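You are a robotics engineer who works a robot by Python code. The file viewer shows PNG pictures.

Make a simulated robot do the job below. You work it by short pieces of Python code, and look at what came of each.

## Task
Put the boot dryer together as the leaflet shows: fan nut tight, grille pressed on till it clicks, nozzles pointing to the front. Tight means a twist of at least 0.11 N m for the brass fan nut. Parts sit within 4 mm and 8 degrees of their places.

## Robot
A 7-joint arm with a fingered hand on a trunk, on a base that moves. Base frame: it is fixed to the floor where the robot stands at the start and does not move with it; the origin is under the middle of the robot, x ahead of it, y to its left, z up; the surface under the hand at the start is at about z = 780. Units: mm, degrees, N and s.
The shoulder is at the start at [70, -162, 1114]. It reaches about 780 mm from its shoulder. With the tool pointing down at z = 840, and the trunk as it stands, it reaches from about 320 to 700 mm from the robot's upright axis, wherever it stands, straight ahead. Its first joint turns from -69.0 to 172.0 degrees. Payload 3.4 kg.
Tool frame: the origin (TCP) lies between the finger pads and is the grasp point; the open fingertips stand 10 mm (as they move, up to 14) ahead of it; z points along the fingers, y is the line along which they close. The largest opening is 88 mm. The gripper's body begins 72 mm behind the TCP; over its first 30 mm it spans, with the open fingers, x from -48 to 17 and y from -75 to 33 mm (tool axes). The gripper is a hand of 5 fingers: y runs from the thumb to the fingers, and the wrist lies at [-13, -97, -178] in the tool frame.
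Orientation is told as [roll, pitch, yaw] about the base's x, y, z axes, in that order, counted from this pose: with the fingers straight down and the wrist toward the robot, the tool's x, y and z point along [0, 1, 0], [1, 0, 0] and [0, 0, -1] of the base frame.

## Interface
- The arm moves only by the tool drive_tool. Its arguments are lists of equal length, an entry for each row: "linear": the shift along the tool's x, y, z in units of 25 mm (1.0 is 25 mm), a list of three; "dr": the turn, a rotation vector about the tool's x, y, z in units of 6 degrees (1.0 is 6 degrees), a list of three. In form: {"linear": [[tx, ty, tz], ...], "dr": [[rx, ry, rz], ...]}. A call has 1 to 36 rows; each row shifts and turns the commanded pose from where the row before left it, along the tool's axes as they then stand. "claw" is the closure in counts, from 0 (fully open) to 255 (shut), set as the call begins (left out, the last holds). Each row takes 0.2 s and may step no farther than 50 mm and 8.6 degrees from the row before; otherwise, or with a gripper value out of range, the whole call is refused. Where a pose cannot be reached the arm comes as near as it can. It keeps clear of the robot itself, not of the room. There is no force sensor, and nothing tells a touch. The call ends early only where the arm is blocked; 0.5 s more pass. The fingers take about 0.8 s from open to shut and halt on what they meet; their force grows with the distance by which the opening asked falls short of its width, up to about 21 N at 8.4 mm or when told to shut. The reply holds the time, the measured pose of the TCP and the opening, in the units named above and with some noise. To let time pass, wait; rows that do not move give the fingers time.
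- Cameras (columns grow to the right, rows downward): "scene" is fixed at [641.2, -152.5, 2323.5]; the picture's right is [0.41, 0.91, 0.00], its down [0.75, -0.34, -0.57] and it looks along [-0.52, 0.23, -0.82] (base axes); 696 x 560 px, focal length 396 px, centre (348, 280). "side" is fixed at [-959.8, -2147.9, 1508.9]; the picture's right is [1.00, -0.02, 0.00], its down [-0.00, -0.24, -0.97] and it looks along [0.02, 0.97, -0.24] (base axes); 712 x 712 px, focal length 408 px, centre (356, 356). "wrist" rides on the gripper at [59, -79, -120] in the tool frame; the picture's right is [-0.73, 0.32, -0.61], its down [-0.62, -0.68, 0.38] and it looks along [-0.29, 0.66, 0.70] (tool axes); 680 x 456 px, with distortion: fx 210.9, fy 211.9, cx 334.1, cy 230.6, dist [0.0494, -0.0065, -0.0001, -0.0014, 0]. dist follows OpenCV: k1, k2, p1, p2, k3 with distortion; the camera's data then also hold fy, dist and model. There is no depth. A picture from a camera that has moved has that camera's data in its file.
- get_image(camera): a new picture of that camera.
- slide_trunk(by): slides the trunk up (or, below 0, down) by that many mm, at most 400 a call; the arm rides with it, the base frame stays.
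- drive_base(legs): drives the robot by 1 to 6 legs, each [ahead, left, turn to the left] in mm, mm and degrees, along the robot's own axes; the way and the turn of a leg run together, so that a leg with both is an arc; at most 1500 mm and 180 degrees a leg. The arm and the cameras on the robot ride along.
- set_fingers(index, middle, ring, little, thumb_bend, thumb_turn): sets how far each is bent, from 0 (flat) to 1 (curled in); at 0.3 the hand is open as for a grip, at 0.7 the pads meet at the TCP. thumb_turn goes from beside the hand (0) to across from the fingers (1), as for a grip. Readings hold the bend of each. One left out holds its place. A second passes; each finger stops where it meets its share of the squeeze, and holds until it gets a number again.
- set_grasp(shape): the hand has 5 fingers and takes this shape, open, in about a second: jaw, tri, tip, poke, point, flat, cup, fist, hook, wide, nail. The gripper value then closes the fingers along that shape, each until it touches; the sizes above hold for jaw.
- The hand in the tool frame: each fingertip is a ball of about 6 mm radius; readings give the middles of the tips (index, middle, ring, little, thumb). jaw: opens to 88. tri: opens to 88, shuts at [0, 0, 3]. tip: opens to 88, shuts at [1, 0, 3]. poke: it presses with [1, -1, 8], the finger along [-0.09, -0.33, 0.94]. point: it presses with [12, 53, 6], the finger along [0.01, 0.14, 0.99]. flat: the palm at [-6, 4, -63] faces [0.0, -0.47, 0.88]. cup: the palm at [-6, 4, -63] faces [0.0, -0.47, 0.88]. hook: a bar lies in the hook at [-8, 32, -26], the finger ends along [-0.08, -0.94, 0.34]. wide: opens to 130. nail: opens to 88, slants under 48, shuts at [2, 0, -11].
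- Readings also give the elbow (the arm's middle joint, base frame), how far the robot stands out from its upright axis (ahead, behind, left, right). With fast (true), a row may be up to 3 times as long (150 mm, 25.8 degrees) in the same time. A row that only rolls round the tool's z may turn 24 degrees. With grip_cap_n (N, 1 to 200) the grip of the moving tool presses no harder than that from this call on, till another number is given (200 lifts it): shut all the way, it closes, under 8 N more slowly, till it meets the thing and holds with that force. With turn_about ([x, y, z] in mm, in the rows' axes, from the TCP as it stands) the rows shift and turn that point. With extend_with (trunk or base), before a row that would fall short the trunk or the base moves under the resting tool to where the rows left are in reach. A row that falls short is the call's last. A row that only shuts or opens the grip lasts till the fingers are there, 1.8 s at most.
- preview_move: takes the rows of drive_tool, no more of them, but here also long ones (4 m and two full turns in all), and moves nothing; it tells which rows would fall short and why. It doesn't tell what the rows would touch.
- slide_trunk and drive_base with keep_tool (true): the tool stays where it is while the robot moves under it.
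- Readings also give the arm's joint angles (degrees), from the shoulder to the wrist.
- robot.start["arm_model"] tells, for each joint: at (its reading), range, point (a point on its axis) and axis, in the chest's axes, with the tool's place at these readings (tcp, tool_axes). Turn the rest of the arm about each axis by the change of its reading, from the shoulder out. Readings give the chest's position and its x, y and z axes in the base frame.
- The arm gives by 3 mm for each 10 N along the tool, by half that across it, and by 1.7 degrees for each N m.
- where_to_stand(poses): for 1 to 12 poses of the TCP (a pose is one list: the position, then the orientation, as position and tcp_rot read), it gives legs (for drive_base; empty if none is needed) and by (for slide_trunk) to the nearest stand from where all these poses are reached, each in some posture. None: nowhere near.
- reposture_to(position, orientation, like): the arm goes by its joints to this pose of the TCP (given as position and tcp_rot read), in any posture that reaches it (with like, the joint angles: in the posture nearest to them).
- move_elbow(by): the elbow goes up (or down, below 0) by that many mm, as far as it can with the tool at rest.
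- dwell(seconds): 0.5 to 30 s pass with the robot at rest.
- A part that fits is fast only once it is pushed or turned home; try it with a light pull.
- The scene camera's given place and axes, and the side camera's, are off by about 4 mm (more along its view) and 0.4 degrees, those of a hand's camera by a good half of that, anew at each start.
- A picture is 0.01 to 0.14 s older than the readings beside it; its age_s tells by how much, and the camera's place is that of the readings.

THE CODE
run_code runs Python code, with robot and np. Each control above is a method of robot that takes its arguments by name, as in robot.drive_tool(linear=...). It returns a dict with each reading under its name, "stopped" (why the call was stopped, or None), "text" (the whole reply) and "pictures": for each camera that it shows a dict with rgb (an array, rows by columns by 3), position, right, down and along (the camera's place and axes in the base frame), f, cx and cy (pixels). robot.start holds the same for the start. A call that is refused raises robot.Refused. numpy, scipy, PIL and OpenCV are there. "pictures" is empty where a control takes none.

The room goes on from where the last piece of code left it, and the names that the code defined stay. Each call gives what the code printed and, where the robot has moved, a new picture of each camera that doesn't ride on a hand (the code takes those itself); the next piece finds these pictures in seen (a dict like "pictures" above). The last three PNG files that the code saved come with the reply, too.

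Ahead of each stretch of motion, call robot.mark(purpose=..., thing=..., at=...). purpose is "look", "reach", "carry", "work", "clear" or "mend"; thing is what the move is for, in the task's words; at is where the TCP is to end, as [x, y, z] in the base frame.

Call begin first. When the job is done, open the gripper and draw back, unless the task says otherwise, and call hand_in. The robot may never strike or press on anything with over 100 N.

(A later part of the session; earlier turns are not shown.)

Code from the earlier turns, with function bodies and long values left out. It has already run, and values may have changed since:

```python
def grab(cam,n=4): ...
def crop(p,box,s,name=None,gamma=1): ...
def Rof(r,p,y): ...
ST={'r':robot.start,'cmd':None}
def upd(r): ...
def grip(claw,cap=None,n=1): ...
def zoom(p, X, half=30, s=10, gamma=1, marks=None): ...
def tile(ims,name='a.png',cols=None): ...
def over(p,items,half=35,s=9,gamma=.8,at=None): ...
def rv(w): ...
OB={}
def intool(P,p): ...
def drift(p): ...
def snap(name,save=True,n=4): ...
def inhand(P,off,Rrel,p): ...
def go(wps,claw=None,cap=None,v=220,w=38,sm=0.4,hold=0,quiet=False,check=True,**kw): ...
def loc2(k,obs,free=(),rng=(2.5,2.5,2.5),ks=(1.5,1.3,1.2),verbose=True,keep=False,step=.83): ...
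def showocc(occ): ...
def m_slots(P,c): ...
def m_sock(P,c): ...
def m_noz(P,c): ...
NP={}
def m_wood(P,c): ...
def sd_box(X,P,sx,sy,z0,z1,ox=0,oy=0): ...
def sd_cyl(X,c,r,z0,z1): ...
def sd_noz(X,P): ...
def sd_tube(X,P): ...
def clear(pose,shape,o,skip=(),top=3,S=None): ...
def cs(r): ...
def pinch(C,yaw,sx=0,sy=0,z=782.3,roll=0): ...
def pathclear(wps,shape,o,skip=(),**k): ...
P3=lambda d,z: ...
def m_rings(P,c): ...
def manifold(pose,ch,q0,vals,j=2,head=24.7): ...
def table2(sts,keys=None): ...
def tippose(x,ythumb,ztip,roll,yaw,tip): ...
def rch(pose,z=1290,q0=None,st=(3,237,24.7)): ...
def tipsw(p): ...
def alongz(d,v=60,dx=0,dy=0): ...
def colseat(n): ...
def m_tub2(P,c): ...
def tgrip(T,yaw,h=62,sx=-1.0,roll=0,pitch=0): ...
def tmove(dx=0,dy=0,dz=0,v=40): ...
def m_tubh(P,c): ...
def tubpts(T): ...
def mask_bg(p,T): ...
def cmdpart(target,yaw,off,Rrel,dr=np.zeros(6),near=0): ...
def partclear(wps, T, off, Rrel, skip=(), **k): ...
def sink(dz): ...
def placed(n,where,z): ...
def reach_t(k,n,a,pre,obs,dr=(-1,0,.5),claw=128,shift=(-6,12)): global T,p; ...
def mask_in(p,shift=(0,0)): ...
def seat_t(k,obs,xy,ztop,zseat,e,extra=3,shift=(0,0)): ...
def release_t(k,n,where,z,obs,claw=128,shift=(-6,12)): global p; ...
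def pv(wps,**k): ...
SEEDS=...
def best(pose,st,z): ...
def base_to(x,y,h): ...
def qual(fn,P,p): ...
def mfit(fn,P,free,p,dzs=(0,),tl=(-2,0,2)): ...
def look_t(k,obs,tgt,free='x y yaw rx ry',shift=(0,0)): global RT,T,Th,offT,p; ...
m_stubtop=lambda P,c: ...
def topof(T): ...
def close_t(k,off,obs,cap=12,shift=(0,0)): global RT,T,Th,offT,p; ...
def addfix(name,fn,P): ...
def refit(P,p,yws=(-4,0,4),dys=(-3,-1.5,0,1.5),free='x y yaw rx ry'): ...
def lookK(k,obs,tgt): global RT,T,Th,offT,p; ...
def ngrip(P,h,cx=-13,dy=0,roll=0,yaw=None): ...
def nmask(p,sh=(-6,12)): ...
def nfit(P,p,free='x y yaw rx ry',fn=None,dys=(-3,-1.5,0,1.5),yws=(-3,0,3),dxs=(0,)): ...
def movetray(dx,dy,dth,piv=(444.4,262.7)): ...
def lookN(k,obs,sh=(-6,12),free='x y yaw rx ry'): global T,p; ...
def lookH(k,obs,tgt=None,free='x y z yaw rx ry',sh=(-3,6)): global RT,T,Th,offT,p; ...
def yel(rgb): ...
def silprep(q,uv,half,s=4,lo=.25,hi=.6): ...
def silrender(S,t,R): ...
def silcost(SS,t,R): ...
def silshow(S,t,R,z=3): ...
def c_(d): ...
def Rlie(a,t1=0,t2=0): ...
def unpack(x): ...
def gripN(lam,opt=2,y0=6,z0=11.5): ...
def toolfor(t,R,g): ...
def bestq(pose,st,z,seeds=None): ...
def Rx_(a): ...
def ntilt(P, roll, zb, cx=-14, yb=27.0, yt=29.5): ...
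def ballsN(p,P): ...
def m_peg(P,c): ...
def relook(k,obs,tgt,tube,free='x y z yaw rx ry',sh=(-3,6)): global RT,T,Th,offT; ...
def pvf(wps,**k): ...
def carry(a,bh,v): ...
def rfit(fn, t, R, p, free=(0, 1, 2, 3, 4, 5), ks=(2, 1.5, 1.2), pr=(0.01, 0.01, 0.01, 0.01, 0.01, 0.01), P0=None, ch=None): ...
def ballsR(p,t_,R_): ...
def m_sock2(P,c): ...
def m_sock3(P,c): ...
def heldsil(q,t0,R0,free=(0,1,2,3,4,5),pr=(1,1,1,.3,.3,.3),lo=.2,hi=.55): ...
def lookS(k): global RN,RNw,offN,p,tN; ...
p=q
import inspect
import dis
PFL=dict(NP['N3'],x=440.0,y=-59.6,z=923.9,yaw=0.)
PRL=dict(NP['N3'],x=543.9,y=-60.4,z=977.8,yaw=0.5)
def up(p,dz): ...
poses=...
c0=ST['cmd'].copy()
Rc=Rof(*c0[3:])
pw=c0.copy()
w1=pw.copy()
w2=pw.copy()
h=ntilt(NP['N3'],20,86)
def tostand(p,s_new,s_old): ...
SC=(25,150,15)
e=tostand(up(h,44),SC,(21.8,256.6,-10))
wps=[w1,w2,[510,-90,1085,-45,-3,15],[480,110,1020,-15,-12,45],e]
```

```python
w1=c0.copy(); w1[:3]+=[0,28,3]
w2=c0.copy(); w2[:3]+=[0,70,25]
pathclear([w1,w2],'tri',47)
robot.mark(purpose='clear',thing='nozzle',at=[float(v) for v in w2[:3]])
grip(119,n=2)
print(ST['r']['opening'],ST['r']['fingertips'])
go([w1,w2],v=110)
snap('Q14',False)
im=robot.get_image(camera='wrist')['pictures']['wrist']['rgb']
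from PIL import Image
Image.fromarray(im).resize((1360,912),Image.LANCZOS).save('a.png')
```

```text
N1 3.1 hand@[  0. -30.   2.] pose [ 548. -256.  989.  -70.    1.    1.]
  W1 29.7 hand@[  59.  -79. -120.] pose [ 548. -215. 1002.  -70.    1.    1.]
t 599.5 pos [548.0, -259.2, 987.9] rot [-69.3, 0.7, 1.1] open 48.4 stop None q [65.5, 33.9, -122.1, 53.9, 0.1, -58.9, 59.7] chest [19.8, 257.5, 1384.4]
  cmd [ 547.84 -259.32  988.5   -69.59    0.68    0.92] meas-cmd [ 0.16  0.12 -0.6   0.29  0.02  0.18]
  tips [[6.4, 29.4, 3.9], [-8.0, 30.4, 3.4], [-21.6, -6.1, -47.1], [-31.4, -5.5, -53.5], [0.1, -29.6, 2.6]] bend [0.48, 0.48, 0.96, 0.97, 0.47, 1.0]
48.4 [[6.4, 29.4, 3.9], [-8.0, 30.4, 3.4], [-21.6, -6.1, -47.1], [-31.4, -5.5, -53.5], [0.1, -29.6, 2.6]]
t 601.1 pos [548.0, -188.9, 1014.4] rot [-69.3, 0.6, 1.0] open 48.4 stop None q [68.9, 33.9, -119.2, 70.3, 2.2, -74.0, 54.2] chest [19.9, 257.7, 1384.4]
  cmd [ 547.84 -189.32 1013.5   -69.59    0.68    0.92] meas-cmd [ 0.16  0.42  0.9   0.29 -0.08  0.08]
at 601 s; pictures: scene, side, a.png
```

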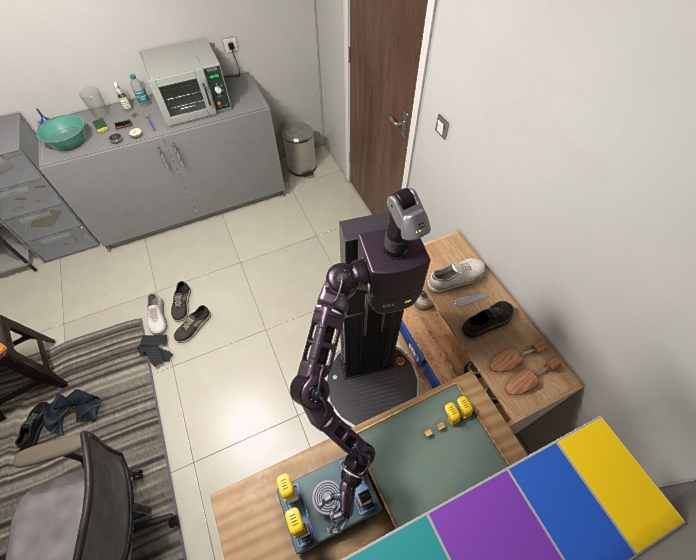

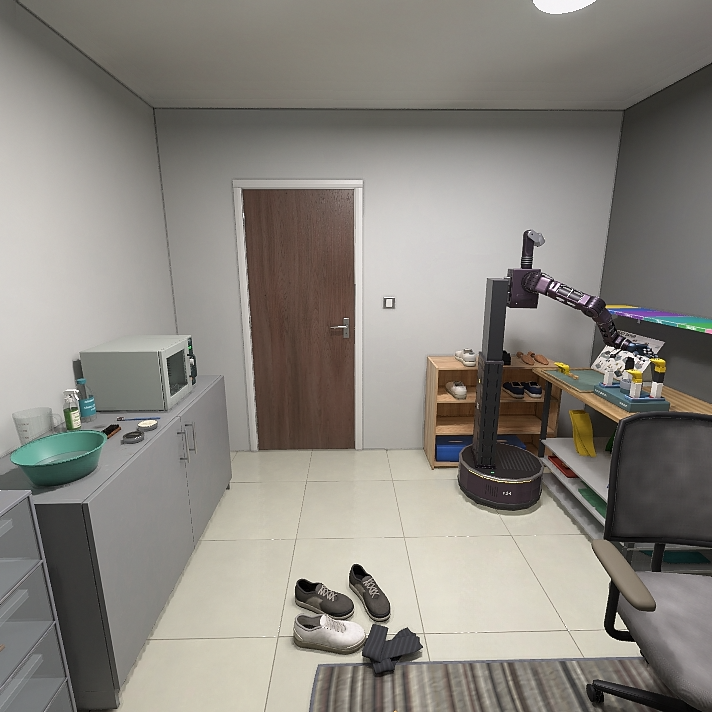

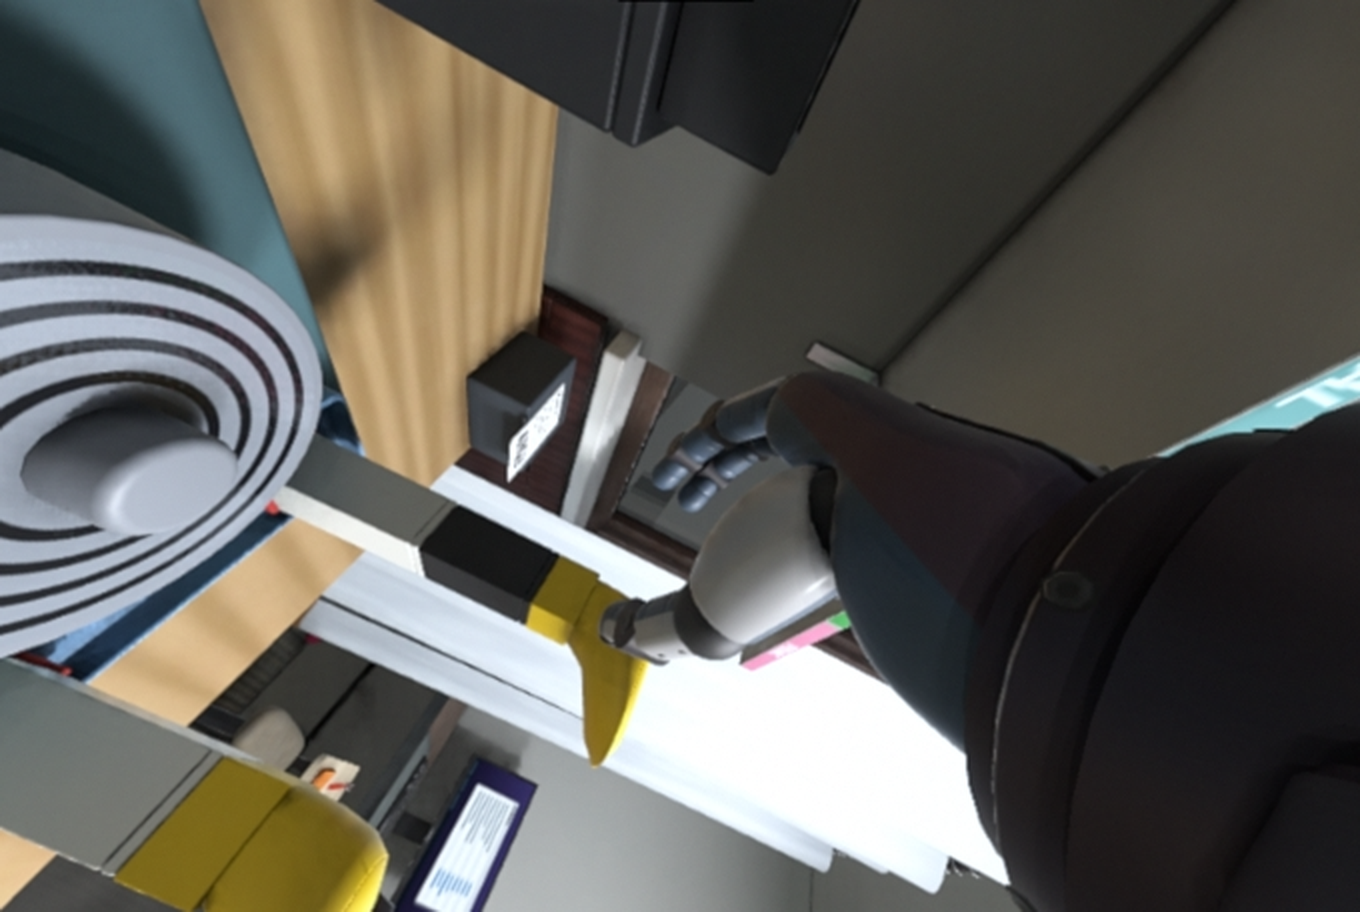

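```python
wps=[[515,-90,1075,-47,-3,13],[482,110,1020,-15,-12,45],e]
print(pvf(wps))
pathclear(wps,'tri',48,skip=('N1',))
s=pv(wps)
if 'every row' in s:
    robot.mark(purpose='reach',thing='nozzle',at=[float(v) for v in h[:3]])
    go(wps)
    base_to(*SC)
    print(ST['r']['robot x, y, heading'],ST['r']['joint angles'])
```

```text
17 rows every row is in reach
  W1 42.1 hand@[  59.  -79. -120.] pose [ 547. -187. 1015.  -69.    1.    1.]
  K2 49.4 hand@[  4.  12. -75.] pose [ 543. -175. 1022.  -66.    0.    3.]
  N3 88.2 hand@[ 6. 30.  3.] pose [475. 277. 910.   0. -20.  66.]
t 605.4 pos [474.7, 278.0, 909.7] rot [-0.2, -20.3, 65.8] open 48.5 stop None q [57.6, 18.0, -110.8, 72.1, 1.2, 6.8, 59.0] chest [20.7, 257.4, 1378.6]
  cmd [475.29 276.86 910.44   0.   -20.    65.89] meas-cmd [-0.59  1.14 -0.74 -0.2  -0.3  -0.09]
[ 21.8 256.6 -10. ] [-1.464461972335474, -107.48877661597918, 25.0]
None [19.4, 155.1, 14.8]
cmd [427.42 362.92 911.25  -0.33 -20.14  90.68] meas [427.7 363.1 911.4  -0.3 -20.2  90.7]
t 607.2 pos [427.7, 363.1, 911.4] rot [-0.3, -20.2, 90.7] open 48.5 stop None q [57.6, 17.9, -110.8, 72.1, 1.2, 6.7, 59.1] chest [23.9, 153.5, 1378.6]
  cmd [427.42 362.92 911.25  -0.33 -20.14  90.68] meas-cmd [ 0.28  0.18  0.15  0.03 -0.06  0.02]
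[19.4, 155.1, 14.8] [57.6, 17.9, -110.8, 72.1, 1.2, 6.7, 59.1]
at 607 s; pictures: scene, side
```

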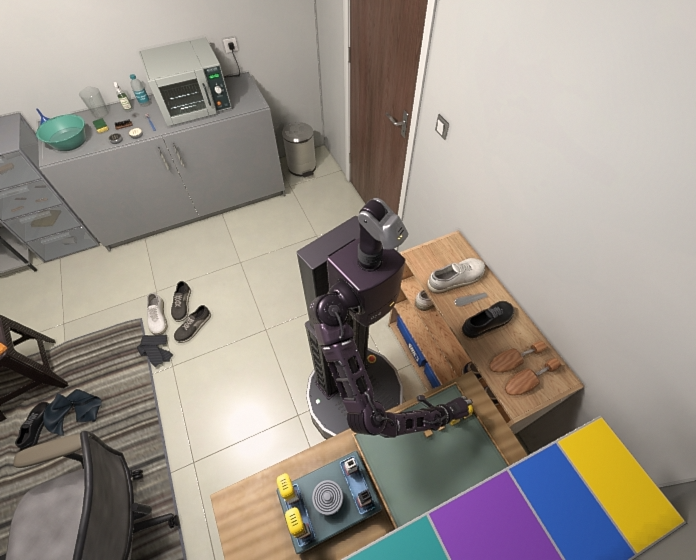

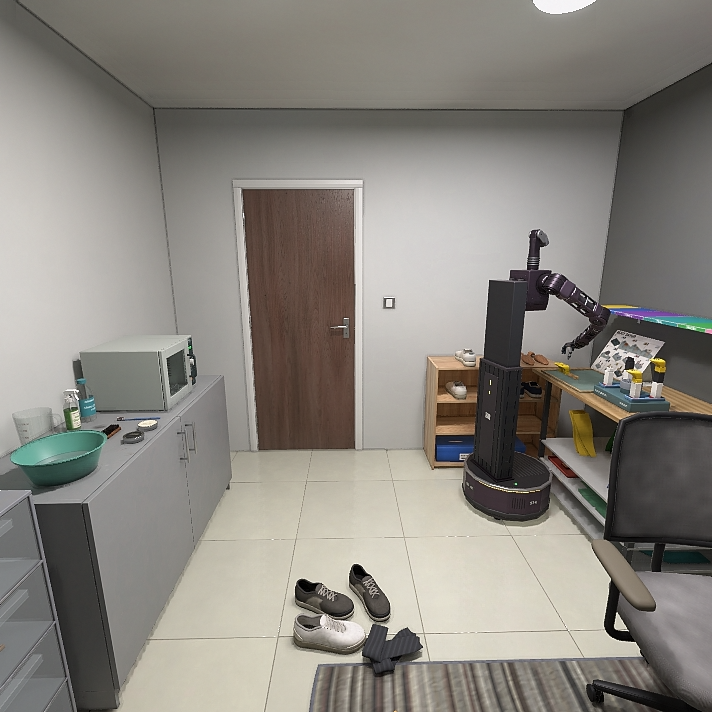

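```python
print(list(OB.keys()))
dis.dis(lookN)
```

```text
['cB', 'cA', 'cC', 'cD', 't1', 't2', 'fan', 'sFL', 'sRL', 'sFR', 'sRR', 'base', 'rim', 'fanB', 'nut', 'nutB', 'sFL0', 'sRL0', 'sFR0', 'sRR0', 'base0', 'rim0', 'sFLc', 'sRLc', 'sFRc', 'sRRc', 'gr', 'filt0', 'grD', 'stFL', 'stRL', 'stFR', 'stRR', 'w3', 'swFL', 'swRL', 'swFR', 'swRR', 'w2', 'n1', 'n2', 'n3', 'n4', 'grR', 'k1', 'w4', 'k2', 'w4s', 'k1b', 'w3s', 'w2s', 'w1s', 'k1s', 'k2s', 'wood', 'n2s']
  4           RESUME                   0

  6           LOAD_GLOBAL              1 (snap + NULL)
              LOAD_FAST                0 (k)
              LOAD_CONST               1 (False)
              CALL                     2
              STORE_GLOBAL             1 (p)
              LOAD_GLOBAL              5 (nmask + NULL)
              LOAD_GLOBAL              2 (p)
              LOAD_FAST                2 (sh)
              CALL                     2
              POP_TOP
              LOAD_GLOBAL              7 (loc2 + NULL)
              LOAD_FAST_LOAD_FAST      1 (k, obs)
              CALL                     2
              POP_TOP

  7           LOAD_GLOBAL              9 (nfit + NULL)
              BUILD_MAP                0
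              LOAD_GLOBAL             10 (T)
              DICT_UPDATE              1
              LOAD_CONST               2 (0)
              LOAD_CONST               2 (0)
              LOAD_CONST               3 (('rx', 'ry'))
              BUILD_CONST_KEY_MAP      2
              DICT_UPDATE              1
              LOAD_GLOBAL              2 (p)
              LOAD_FAST                3 (free)
              LOAD_CONST               4 ((-1.5, 0, 1.5))
              LOAD_CONST               5 ((-2, 0, 2))
              LOAD_CONST               6 (('dys', 'yws'))
              CALL_KW                  5
              STORE_GLOBAL             5 (T)
              LOAD_GLOBAL             13 (intool + NULL)
              LOAD_GLOBAL             10 (T)
              LOAD_GLOBAL              2 (p)
              CALL                     2
              LOAD_CONST               2 (0)
              BINARY_SUBSCR
              STORE_FAST               4 (o)
              LOAD_GLOBAL             15 (print + NULL)
              LOAD_CONST               7 ('in tool')
              LOAD_FAST                4 (o)
              LOAD_CONST               8 ('dyaw')
              LOAD_GLOBAL             10 (T)
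              LOAD_CONST               9 ('yaw')
              BINARY_SUBSCR
              LOAD_CONST              10 (90)
              BINARY_OP                0 (+)
              LOAD_GLOBAL             17 (eul + NULL)
              LOAD_GLOBAL             19 (toolpose + NULL)
              LOAD_GLOBAL              2 (p)
              CALL                     1
              LOAD_CONST              11 (1)
              BINARY_SUBSCR
              CALL                     1
              LOAD_CONST              12 (2)
              BINARY_SUBSCR
              BINARY_OP               10 (-)
              CALL                     4
              POP_TOP
              LOAD_FAST                4 (o)
              RETURN_VALUE
at 607 s; pictures: none, as the robot has not moved
```

```python
sink(43)
T=dict(NP['N3'])
lookN('U1',['n4'])
print(T)
print(ballsN(p,T))
```

```text
t 608.3 pos [428.6, 362.4, 868.9] rot [-0.3, -20.2, 90.6] open 48.5 stop None q [57.6, 18.1, -110.8, 72.2, 1.3, 6.7, 58.9] chest [23.3, 153.5, 1337.0]
  cmd [427.42 362.92 868.25  -0.33 -20.14  90.68] meas-cmd [ 1.18 -0.52  0.65  0.03 -0.06 -0.08]

U1 c-HE [ 1.19 -0.73  0.83  0.01  0.   -0.01] sd [0.21 0.43 0.52]
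res n4/U1:72:0.18
grid [ 1.65  2.48 -0.01] tool [426.99 362.47 868.21] [ -0.29 -20.23  90.54] drift [-0.43 -0.45 -0.05  0.03 -0.1  -0.14]
[74, 74, 74, 74, 74, 74, 74, 74]
x=441.43(0.14) y=362.79(0.12) yaw=1.96(0.37) rx=-0.05(0.24) ry=0.07(0.12) | n 100 res 0.22
in tool [-14.05 -27.73  75.84] dyaw 1.4215074750467522
{'z': 787.52, 'sx': 26.8, 'sy': 32.8, 'h': 20.7, 'H': 58.8, 's0': -35.85, 'sp': 7.97, 'sw': 2.9, 'sl': 16.2, 'yaw': 1.9630519553539945, 'x': 441.42722731086997, 'y': 362.7928076902397, 'rx': -0.04631196541900437, 'ry': 0.0739359773441809}
[[-20.2  29.2  87.2]
 [ -5.8  29.6  88.1]
 [-15.3 -26.7  68. ]]
at 608 s; pictures: scene, side
```

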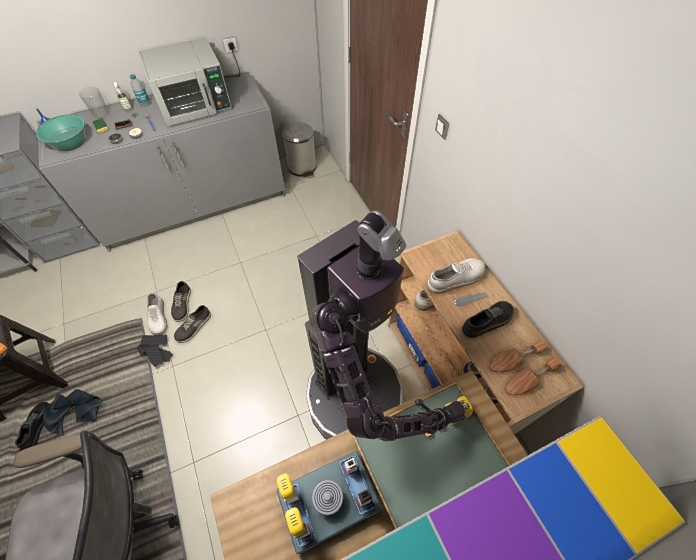

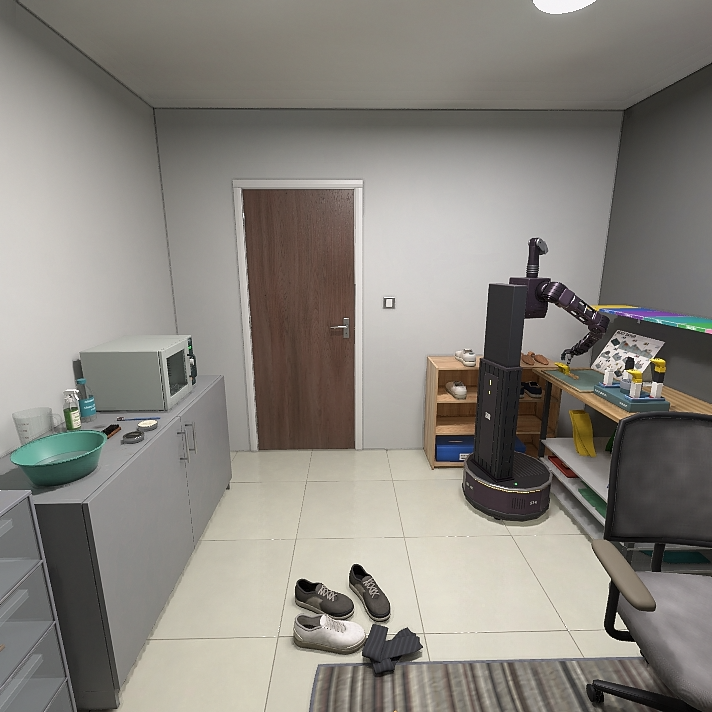

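```python
print(ST['r']['elbow'])
dr=drift(p); print(dr)
Tu=dict(T,rx=0,ry=0)
tg=ntilt(Tu,20,75,-14.5,27.1,29.5)-dr
print(tg, ST['cmd'])
go([tg],v=60)
lookN('U2',['n4'])
print(ballsN(p,T))
Image.fromarray(robot.get_image(camera='wrist')['pictures']['wrist']['rgb'][150:400,200:480]).resize((1120,1000),Image.LANCZOS).save('a.png')
```

```text
[391.6, 9.7, 1165.9]
[-0.43 -0.45 -0.05  0.03 -0.1  -0.14]
[427.43 361.03 855.49  -0.03 -19.9   92.11] [427.42 362.92 868.25  -0.33 -20.14  90.68]
t 609.5 pos [428.4, 360.6, 856.7] rot [0.3, -19.9, 91.7] open 48.5 stop None q [56.6, 16.5, -111.4, 68.0, 1.1, 10.2, 58.6] chest [23.5, 153.4, 1337.0]
  cmd [427.43 361.03 855.49  -0.03 -19.9   92.11] meas-cmd [ 0.97 -0.43  1.21  0.33  0.   -0.41]

U2 c-HE [ 1.   -0.57  0.78  0.01  0.   -0.01] sd [0.22 0.48 0.52]
res n4/U2:44:0.22
grid [0.82 0.82 0.82] tool [426.62 360.88 856.15] [  0.17 -19.93  91.67] drift [-0.81 -0.15  0.66  0.2  -0.03 -0.44]
[83, 83, 83, 83, 83, 83, 82, 82]
x=441.43(0.10) y=362.59(0.10) yaw=1.50(0.29) rx=-0.04(0.19) ry=0.05(0.09) | n 106 res 0.19
in tool [-15.05 -22.2   64.91] dyaw -0.16934109095426209
[[-21.4  27.6  75. ]
 [ -7.   28.4  75.8]
 [-14.9 -28.3  56.1]]
at 610 s; pictures: scene, side, a.png
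```

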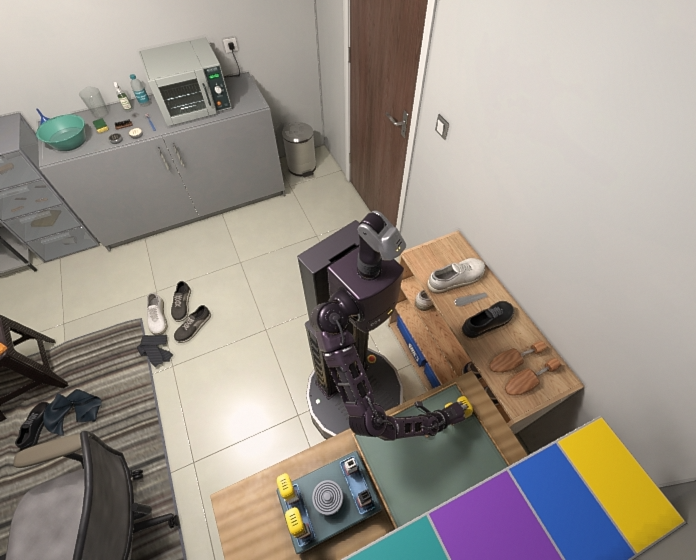

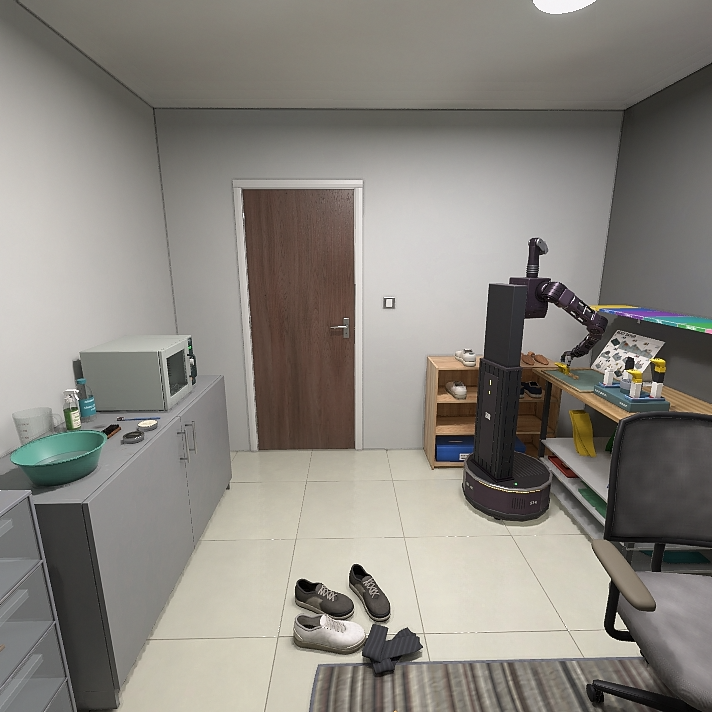

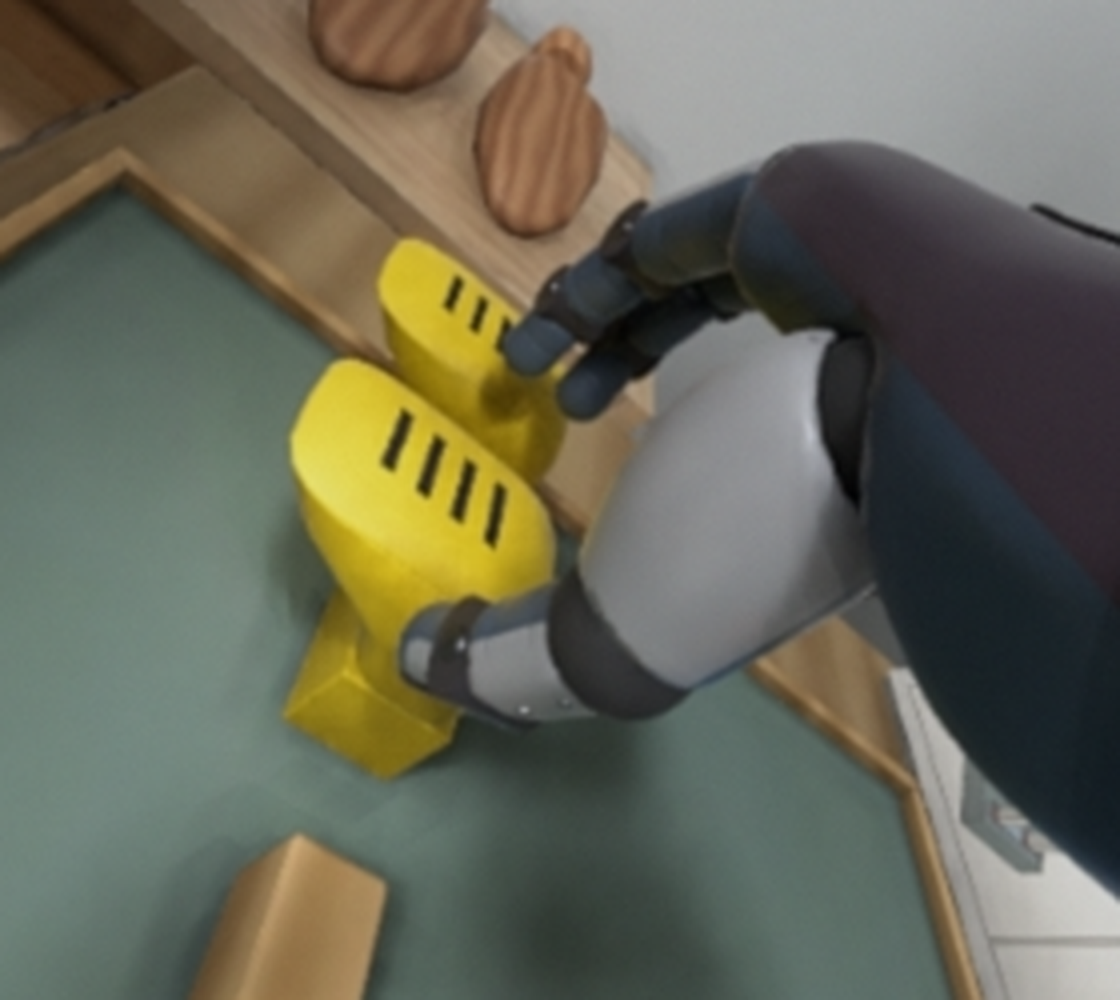

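```python
tg=ST['cmd'].copy(); tg[1]-=0.9; tg[2]-=6; tg[0]+=0.3
go([tg],v=40)
lookN('U3',['n4'])
b=ballsN(p,T); print(b)
if abs(b[:2,1].mean()-27.1)<0.8:
    sink(float(b[:2,2].mean()-45))
    lookN('U4',['n4'])
    print(ballsN(p,T))
Image.fromarray(robot.get_image(camera='wrist')['pictures']['wrist']['rgb'][150:400,200:480]).resize((1120,1000),Image.LANCZOS).save('a.png')
```

```text
t 610.5 pos [427.6, 360.0, 849.7] rot [0.3, -19.9, 91.7] open 48.5 stop None q [55.5, 16.0, -110.9, 66.1, 0.9, 11.2, 58.0] chest [23.5, 153.5, 1337.0]
  cmd [427.73 360.13 849.49  -0.03 -19.9   92.11] meas-cmd [-0.13 -0.13  0.21  0.33  0.   -0.41]

U3 c-HE [ 1.05 -0.16  0.42  0.    0.   -0.01] sd [0.23 0.5  0.51]
res n4/U3:40:0.25
grid [ 1.65  2.48 -0.84] tool [426.83 360.26 849.07] [  0.22 -19.94  91.62] drift [-0.9   0.13 -0.42  0.25 -0.03 -0.48]
[82, 82, 82, 82, 82, 82, 82, 82]
x=441.45(0.10) y=362.52(0.10) yaw=1.56(0.27) rx=0.07(0.18) ry=0.05(0.09) | n 105 res 0.18
in tool [-14.9  -19.25  58.43] dyaw -0.06686656389285872
[[-21.2  27.2  67.9]
 [ -6.8  28.   68.7]
 [-14.8 -28.7  49. ]]
t 611.5 pos [427.7, 359.9, 827.2] rot [0.0, -20.0, 91.7] open 48.4 stop None q [55.3, 16.0, -110.6, 65.7, 0.7, 11.5, 58.0] chest [23.7, 155.2, 1313.9]
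  cmd [427.73 360.13 826.19  -0.03 -19.9   92.11] meas-cmd [-0.03 -0.23  1.01  0.03 -0.1  -0.41]

U4 c-HE [-0.85  0.33 -0.68 -0.01  0.    0.01] sd [0.24 0.54 0.47]
res n4/U4:38:0.23
grid [-0.84 -0.01 -0.84] tool [428.27 360.19 827.51] [  0.08 -20.11  91.63] drift [ 0.54  0.06  1.32  0.11 -0.21 -0.47]
[35, 35, 35, 32, 31, 31, 30, 29]
x=442.09(0.07) y=361.16(0.14) yaw=0.70(0.24) rx=-0.48(0.20) ry=0.06(0.07) | n 50 res 0.13
in tool [-13.89 -13.21  37.73] dyaw -0.9352671998774866
[[-20.8  27.6  46.7]
 [ -7.7  27.5  46.6]
 [-13.5 -27.9  27.1]]
at 612 s; pictures: scene, side, a.png
```

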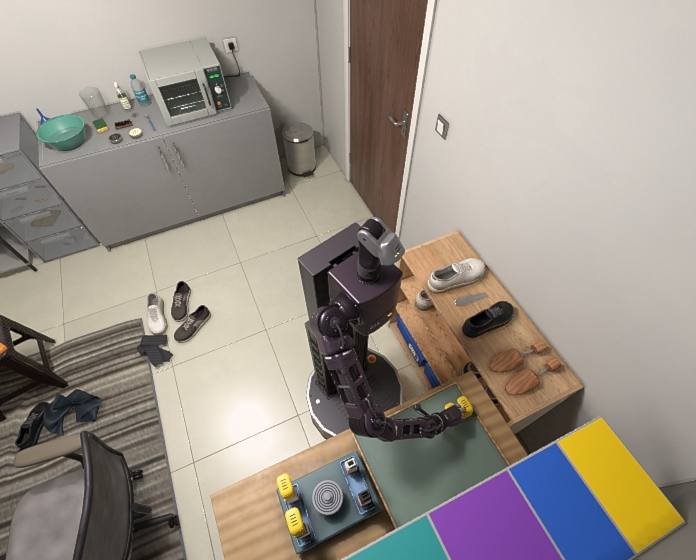

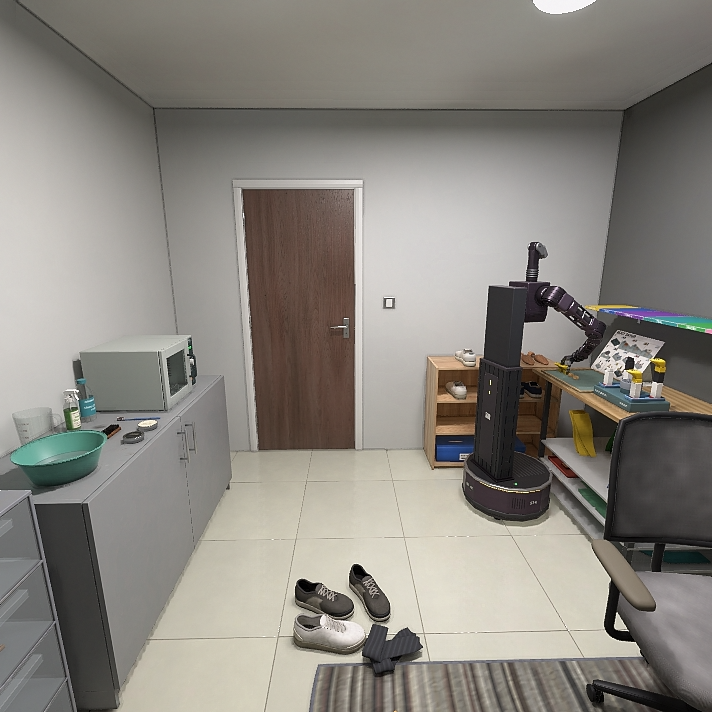

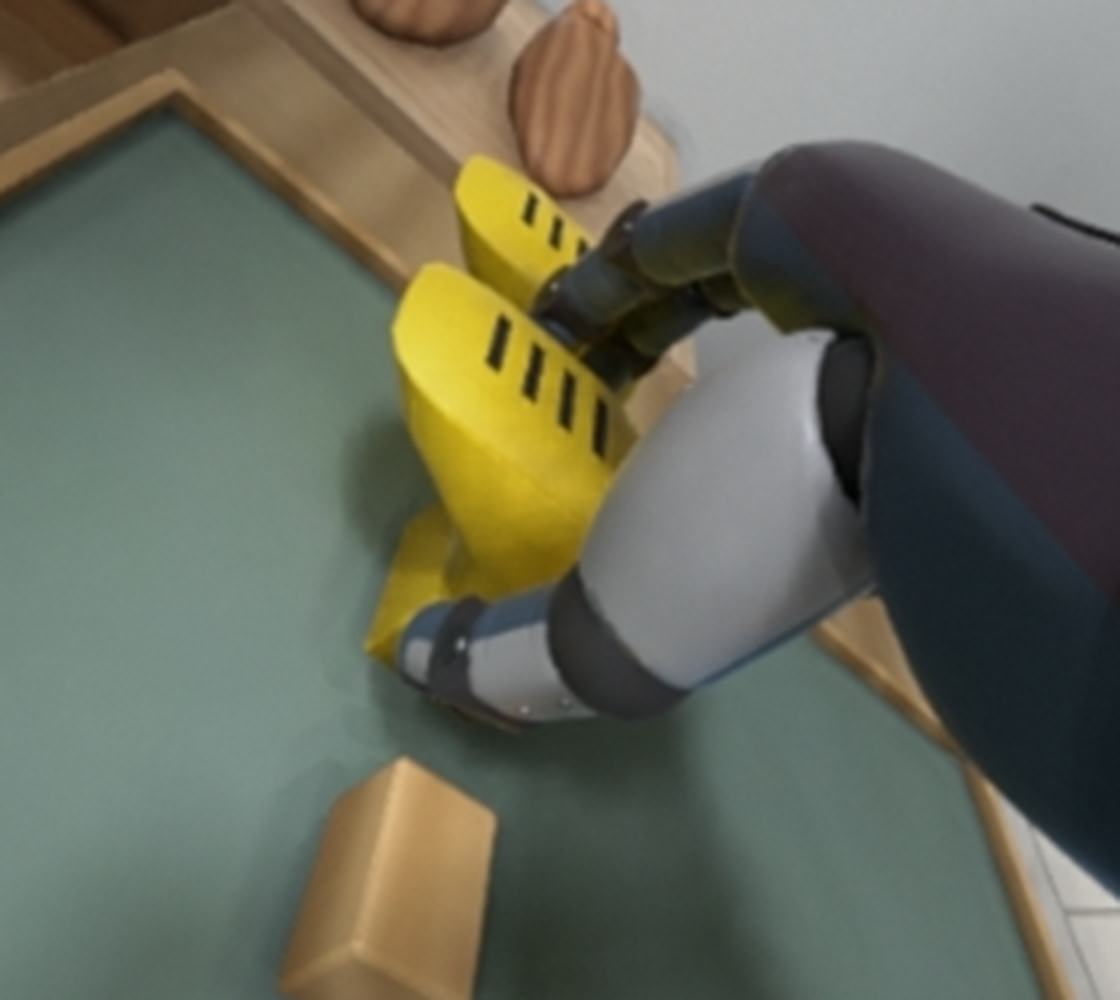

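```python
print(ST['r']['fingertips'],ST['r']['bend'])
T3=dict(NP['N3'],x=441.45,y=362.55,yaw=1.55,rx=0,ry=0)
T=dict(T3)
lookN('U5',[],free='x y yaw')
print(ballsN(p,T))
T=dict(T3)
lookN('U6',['n3'],free='x y yaw')
print(ballsN(p,T)); print(drift(p))
```

```text
[[6.4, 29.4, 3.9], [-6.7, 29.0, 3.8], [-21.3, -6.3, -45.7], [-30.3, -6.7, -52.5], [0.1, -29.6, 2.6]] [0.48, 0.49, 0.95, 0.96, 0.47, 1.0]

res 
grid [-2.5 -2.5 -2.5] tool [429.92 362.6  829.26] [  0.08 -20.11  91.64] drift [ 2.2   2.46  3.07  0.11 -0.2  -0.46]
[12, 12, 11, 11, 11, 11, 11, 10]
x=442.10(0.18) y=361.19(0.40) yaw=-1.83(1.18) | n 39 res 0.33
in tool [-12.18 -16.    38.57] dyaw -3.4731952489436395
[[-20.4  29.5  48.2]
 [ -7.3  29.9  48.1]
 [-10.7 -25.8  29.1]]

U6 c-HE [-0.1   0.47 -0.6   0.    0.    0.  ] sd [0.26 0.43 0.49]
res n3/U6:22:0.14
grid [-0.01 -0.84 -0.84] tool [427.52 360.33 827.48] [  0.08 -20.11  91.64] drift [-0.2   0.2   1.3   0.11 -0.2  -0.47]
[35, 34, 34, 32, 32, 31, 30, 30]
x=441.40(0.06) y=361.64(0.14) yaw=0.59(0.32) | n 51 res 0.19
in tool [-13.96 -12.88  37.82] dyaw -1.0462906026220367
[[-20.8  27.7  46.4]
 [ -7.7  27.5  46.4]
 [-13.5 -28.1  27.3]]
[-0.2   0.2   1.3   0.11 -0.2  -0.47]
at 612 s; pictures: none, as the robot has not moved
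```

```python
Tu=dict(T3,y=362.3,yaw=1.3)
dr=np.array([-0.5,0.1,0.3,0.2,-0.1,-0.47])
wps=[ntilt(Tu,r,zb,-14.5,yb,29.0)-dr for r,zb,yb in [(18,45,24.5),(13,45.3,23.9),(9,45.5,23.6)]]
print(ST['cmd']); print(np.array(wps)); print(pv(wps))
go(wps,w=22)
print(ST['r']['fingertips'],ST['r']['bend'])
T=dict(Tu)
lookN('U7',['n4'],free='x y yaw')
print(ballsN(p,T)); print(drift(p))
Image.fromarray(robot.get_image(camera='wrist')['pictures']['wrist']['rgb'][150:400,200:480]).resize((1120,1000),Image.LANCZOS).save('a.png')
```

```text
[427.73 360.13 826.19  -0.03 -19.9   92.11]
[[427.55 357.8  826.3   -0.2  -17.9   91.77]
 [427.57 356.8  829.11  -0.2  -12.9   91.77]
 [427.58 356.33 831.34  -0.2   -8.9   91.77]]
every row is in reach
t 613.0 pos [427.1, 354.7, 832.9] rot [-0.2, -9.2, 91.6] open 48.4 stop None q [67.5, 10.9, -127.1, 71.4, 6.1, 2.5, 68.4] chest [23.9, 155.3, 1313.9]
  cmd [427.58 356.33 831.34  -0.2   -8.9   91.77] meas-cmd [-0.48 -1.63  1.56  0.   -0.3  -0.17]
[[6.4, 29.4, 3.9], [-7.6, 29.3, 2.9], [-21.3, -6.3, -45.7], [-30.3, -6.7, -52.5], [0.1, -29.6, 2.6]] [0.48, 0.49, 0.95, 0.96, 0.47, 1.0]

U7 c-HE [ 0.15 -0.27  0.33  0.   -0.    0.  ] sd [0.23 0.55 0.45]
res n4/U7:38:0.27
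grid [ 0.82  2.48 -0.84] tool [427.03 355.08 832.82] [-0.18 -9.31 91.52] drift [-0.55 -1.24  1.48  0.02 -0.41 -0.25]
[47, 47, 40, 39, 39, 39, 39, 25]
x=441.85(0.04) y=359.21(0.20) yaw=1.82(0.38) | n 60 res 0.16
in tool [-14.78  -3.65  45.36] dyaw 0.29766383094788296
[[-21.2  26.   46.2]
 [ -7.2  25.7  47.2]
 [-15.2 -32.4  37.9]]
[-0.55 -1.24  1.48  0.02 -0.41 -0.25]
at 613 s; pictures: scene, side, a.png
```

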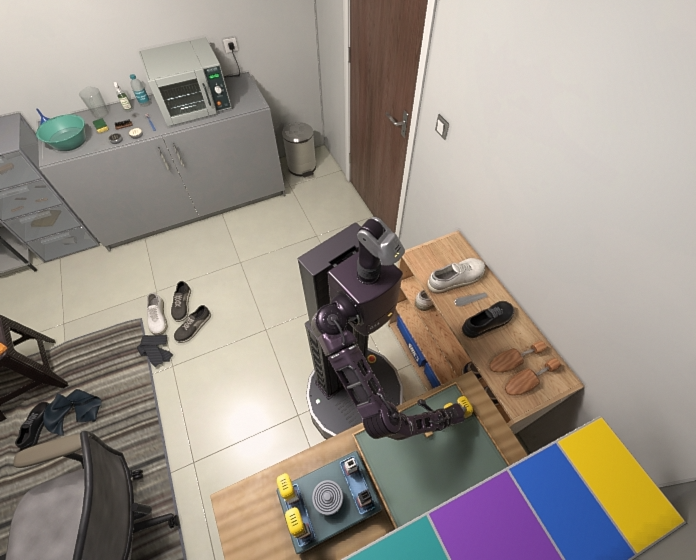

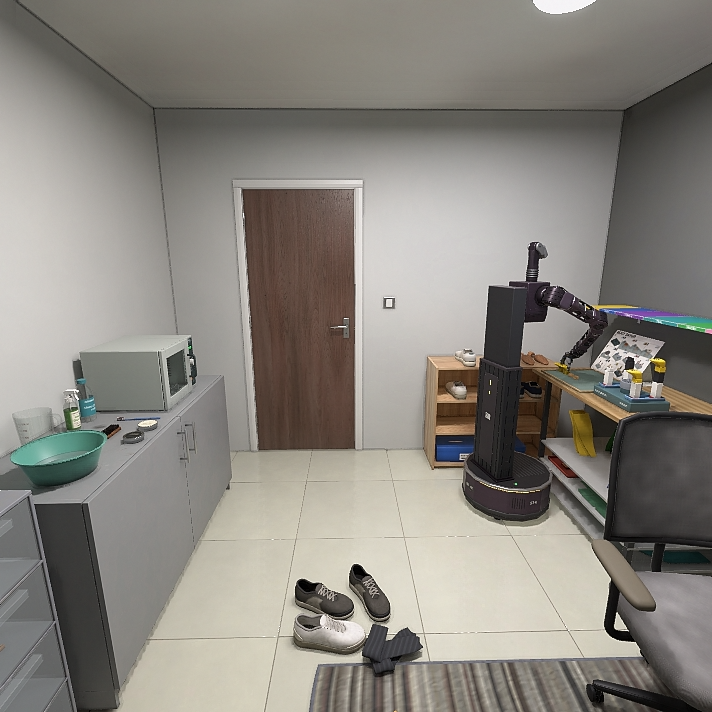

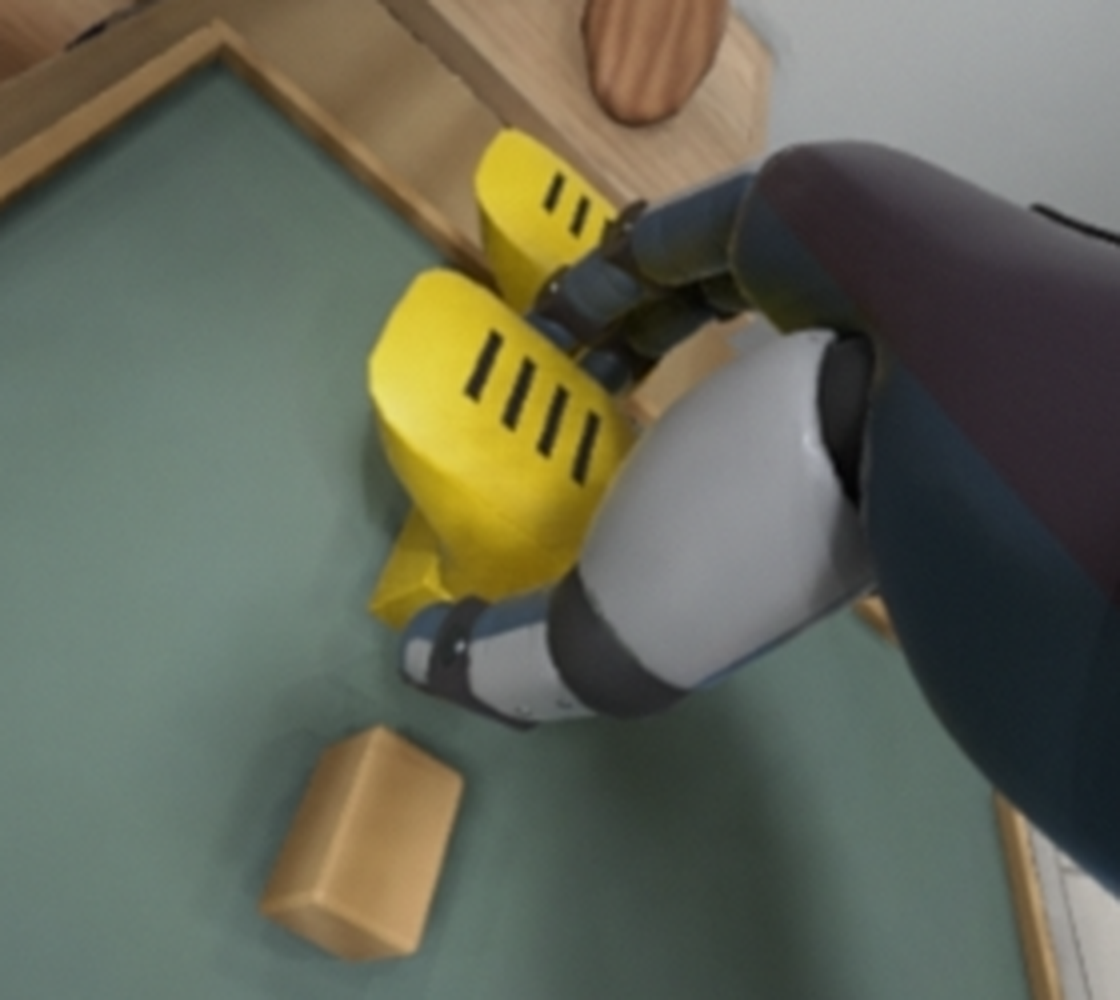

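```python
T=dict(Tu)
lookN('U8',['n4'],free='x y yaw rx ry')
print(ballsN(p,T)); print(drift(p))
T8=nfit(dict(Tu,y=360),p,'x y z yaw rx ry',dys=(-1.5,0,1.5),yws=(-2,0,2))
print(ballsN(p,T8))
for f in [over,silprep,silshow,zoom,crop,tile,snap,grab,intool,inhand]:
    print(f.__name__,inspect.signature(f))
```

```text
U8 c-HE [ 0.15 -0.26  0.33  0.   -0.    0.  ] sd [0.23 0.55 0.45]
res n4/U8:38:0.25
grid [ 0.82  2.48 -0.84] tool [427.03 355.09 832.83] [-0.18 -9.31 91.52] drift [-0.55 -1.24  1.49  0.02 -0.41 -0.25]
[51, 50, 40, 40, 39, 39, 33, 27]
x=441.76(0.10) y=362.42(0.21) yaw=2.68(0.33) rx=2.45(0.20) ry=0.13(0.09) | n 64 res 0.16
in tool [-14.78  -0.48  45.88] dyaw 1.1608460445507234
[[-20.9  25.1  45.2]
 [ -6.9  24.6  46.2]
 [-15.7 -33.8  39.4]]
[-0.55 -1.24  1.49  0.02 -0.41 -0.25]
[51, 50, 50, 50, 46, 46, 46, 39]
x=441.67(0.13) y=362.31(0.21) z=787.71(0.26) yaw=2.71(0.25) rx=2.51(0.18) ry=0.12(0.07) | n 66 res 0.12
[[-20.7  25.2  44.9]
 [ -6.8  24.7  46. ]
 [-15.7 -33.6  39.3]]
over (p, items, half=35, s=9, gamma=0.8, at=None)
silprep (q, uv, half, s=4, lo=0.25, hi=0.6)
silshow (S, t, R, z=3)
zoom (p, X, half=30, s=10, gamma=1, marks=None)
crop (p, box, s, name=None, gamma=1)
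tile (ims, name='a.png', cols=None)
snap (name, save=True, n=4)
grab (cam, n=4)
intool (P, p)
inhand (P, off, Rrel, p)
at 613 s; pictures: none, as the robot has not moved
```

```python
upd(robot.set_fingers(thumb_bend=0.56))
print(ST['r']['fingertips'])
grip(255,cap=10,n=2)
p=snap('U9',False); nmask(p,(-3,6)); loc2('U9',['n4'])
T=nfit(dict(T8),p,'x y z yaw rx ry',dys=(-1.5,0,1.5),yws=(-2,0,2))
print(ballsN(p,T)); print(drift(p))
Image.fromarray(robot.get_image(camera='wrist')['pictures']['wrist']['rgb'][150:400,200:480]).resize((1120,1000),Image.LANCZOS).save('a.png')
```

```text
[[6.4, 29.4, 3.9], [-7.6, 29.3, 2.9], [-21.3, -6.3, -45.7], [-30.3, -6.7, -52.5], [0.6, -23.6, 2.6]]
t 615.0 pos [428.7, 355.8, 831.3] rot [-0.1, -9.1, 91.6] open 36.1 stop None q [67.6, 10.5, -127.4, 71.1, 6.3, 2.6, 68.6] chest [24.2, 155.6, 1313.9]
  cmd [427.58 356.33 831.34  -0.2   -8.9   91.77] meas-cmd [ 1.12 -0.53 -0.04  0.1  -0.2  -0.17]
  tips [[7.8, 26.7, 2.7], [-8.1, 27.7, 3.5], [-21.4, -6.1, -48.8], [-29.4, -7.1, -54.2], [0.8, -20.1, 1.8]] bend [0.51, 0.5, 0.97, 0.98, 0.56, 1.0]

U9 c-HE [-0.17 -0.93  1.05  0.01 -0.    0.  ] sd [0.23 0.56 0.46]
res n4/U9:39:0.38
grid [-0.01  2.48  0.82] tool [427.04 354.6  831.43] [-0.09 -9.09 91.57] drift [-0.54 -1.73  0.08  0.11 -0.19 -0.2 ]
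[48, 48, 48, 48, 48, 48, 38, 38]
x=441.55(0.18) y=361.52(0.28) z=787.71(0.37) yaw=2.15(0.33) rx=3.06(0.23) ry=0.18(0.09) | n 63 res 0.16
[[-22.3  22.9  44.1]
 [ -6.4  23.8  43.4]
 [-15.8 -23.8  40.1]]
[-0.54 -1.73  0.08  0.11 -0.19 -0.2 ]
at 615 s; pictures: scene, side, a.png
```

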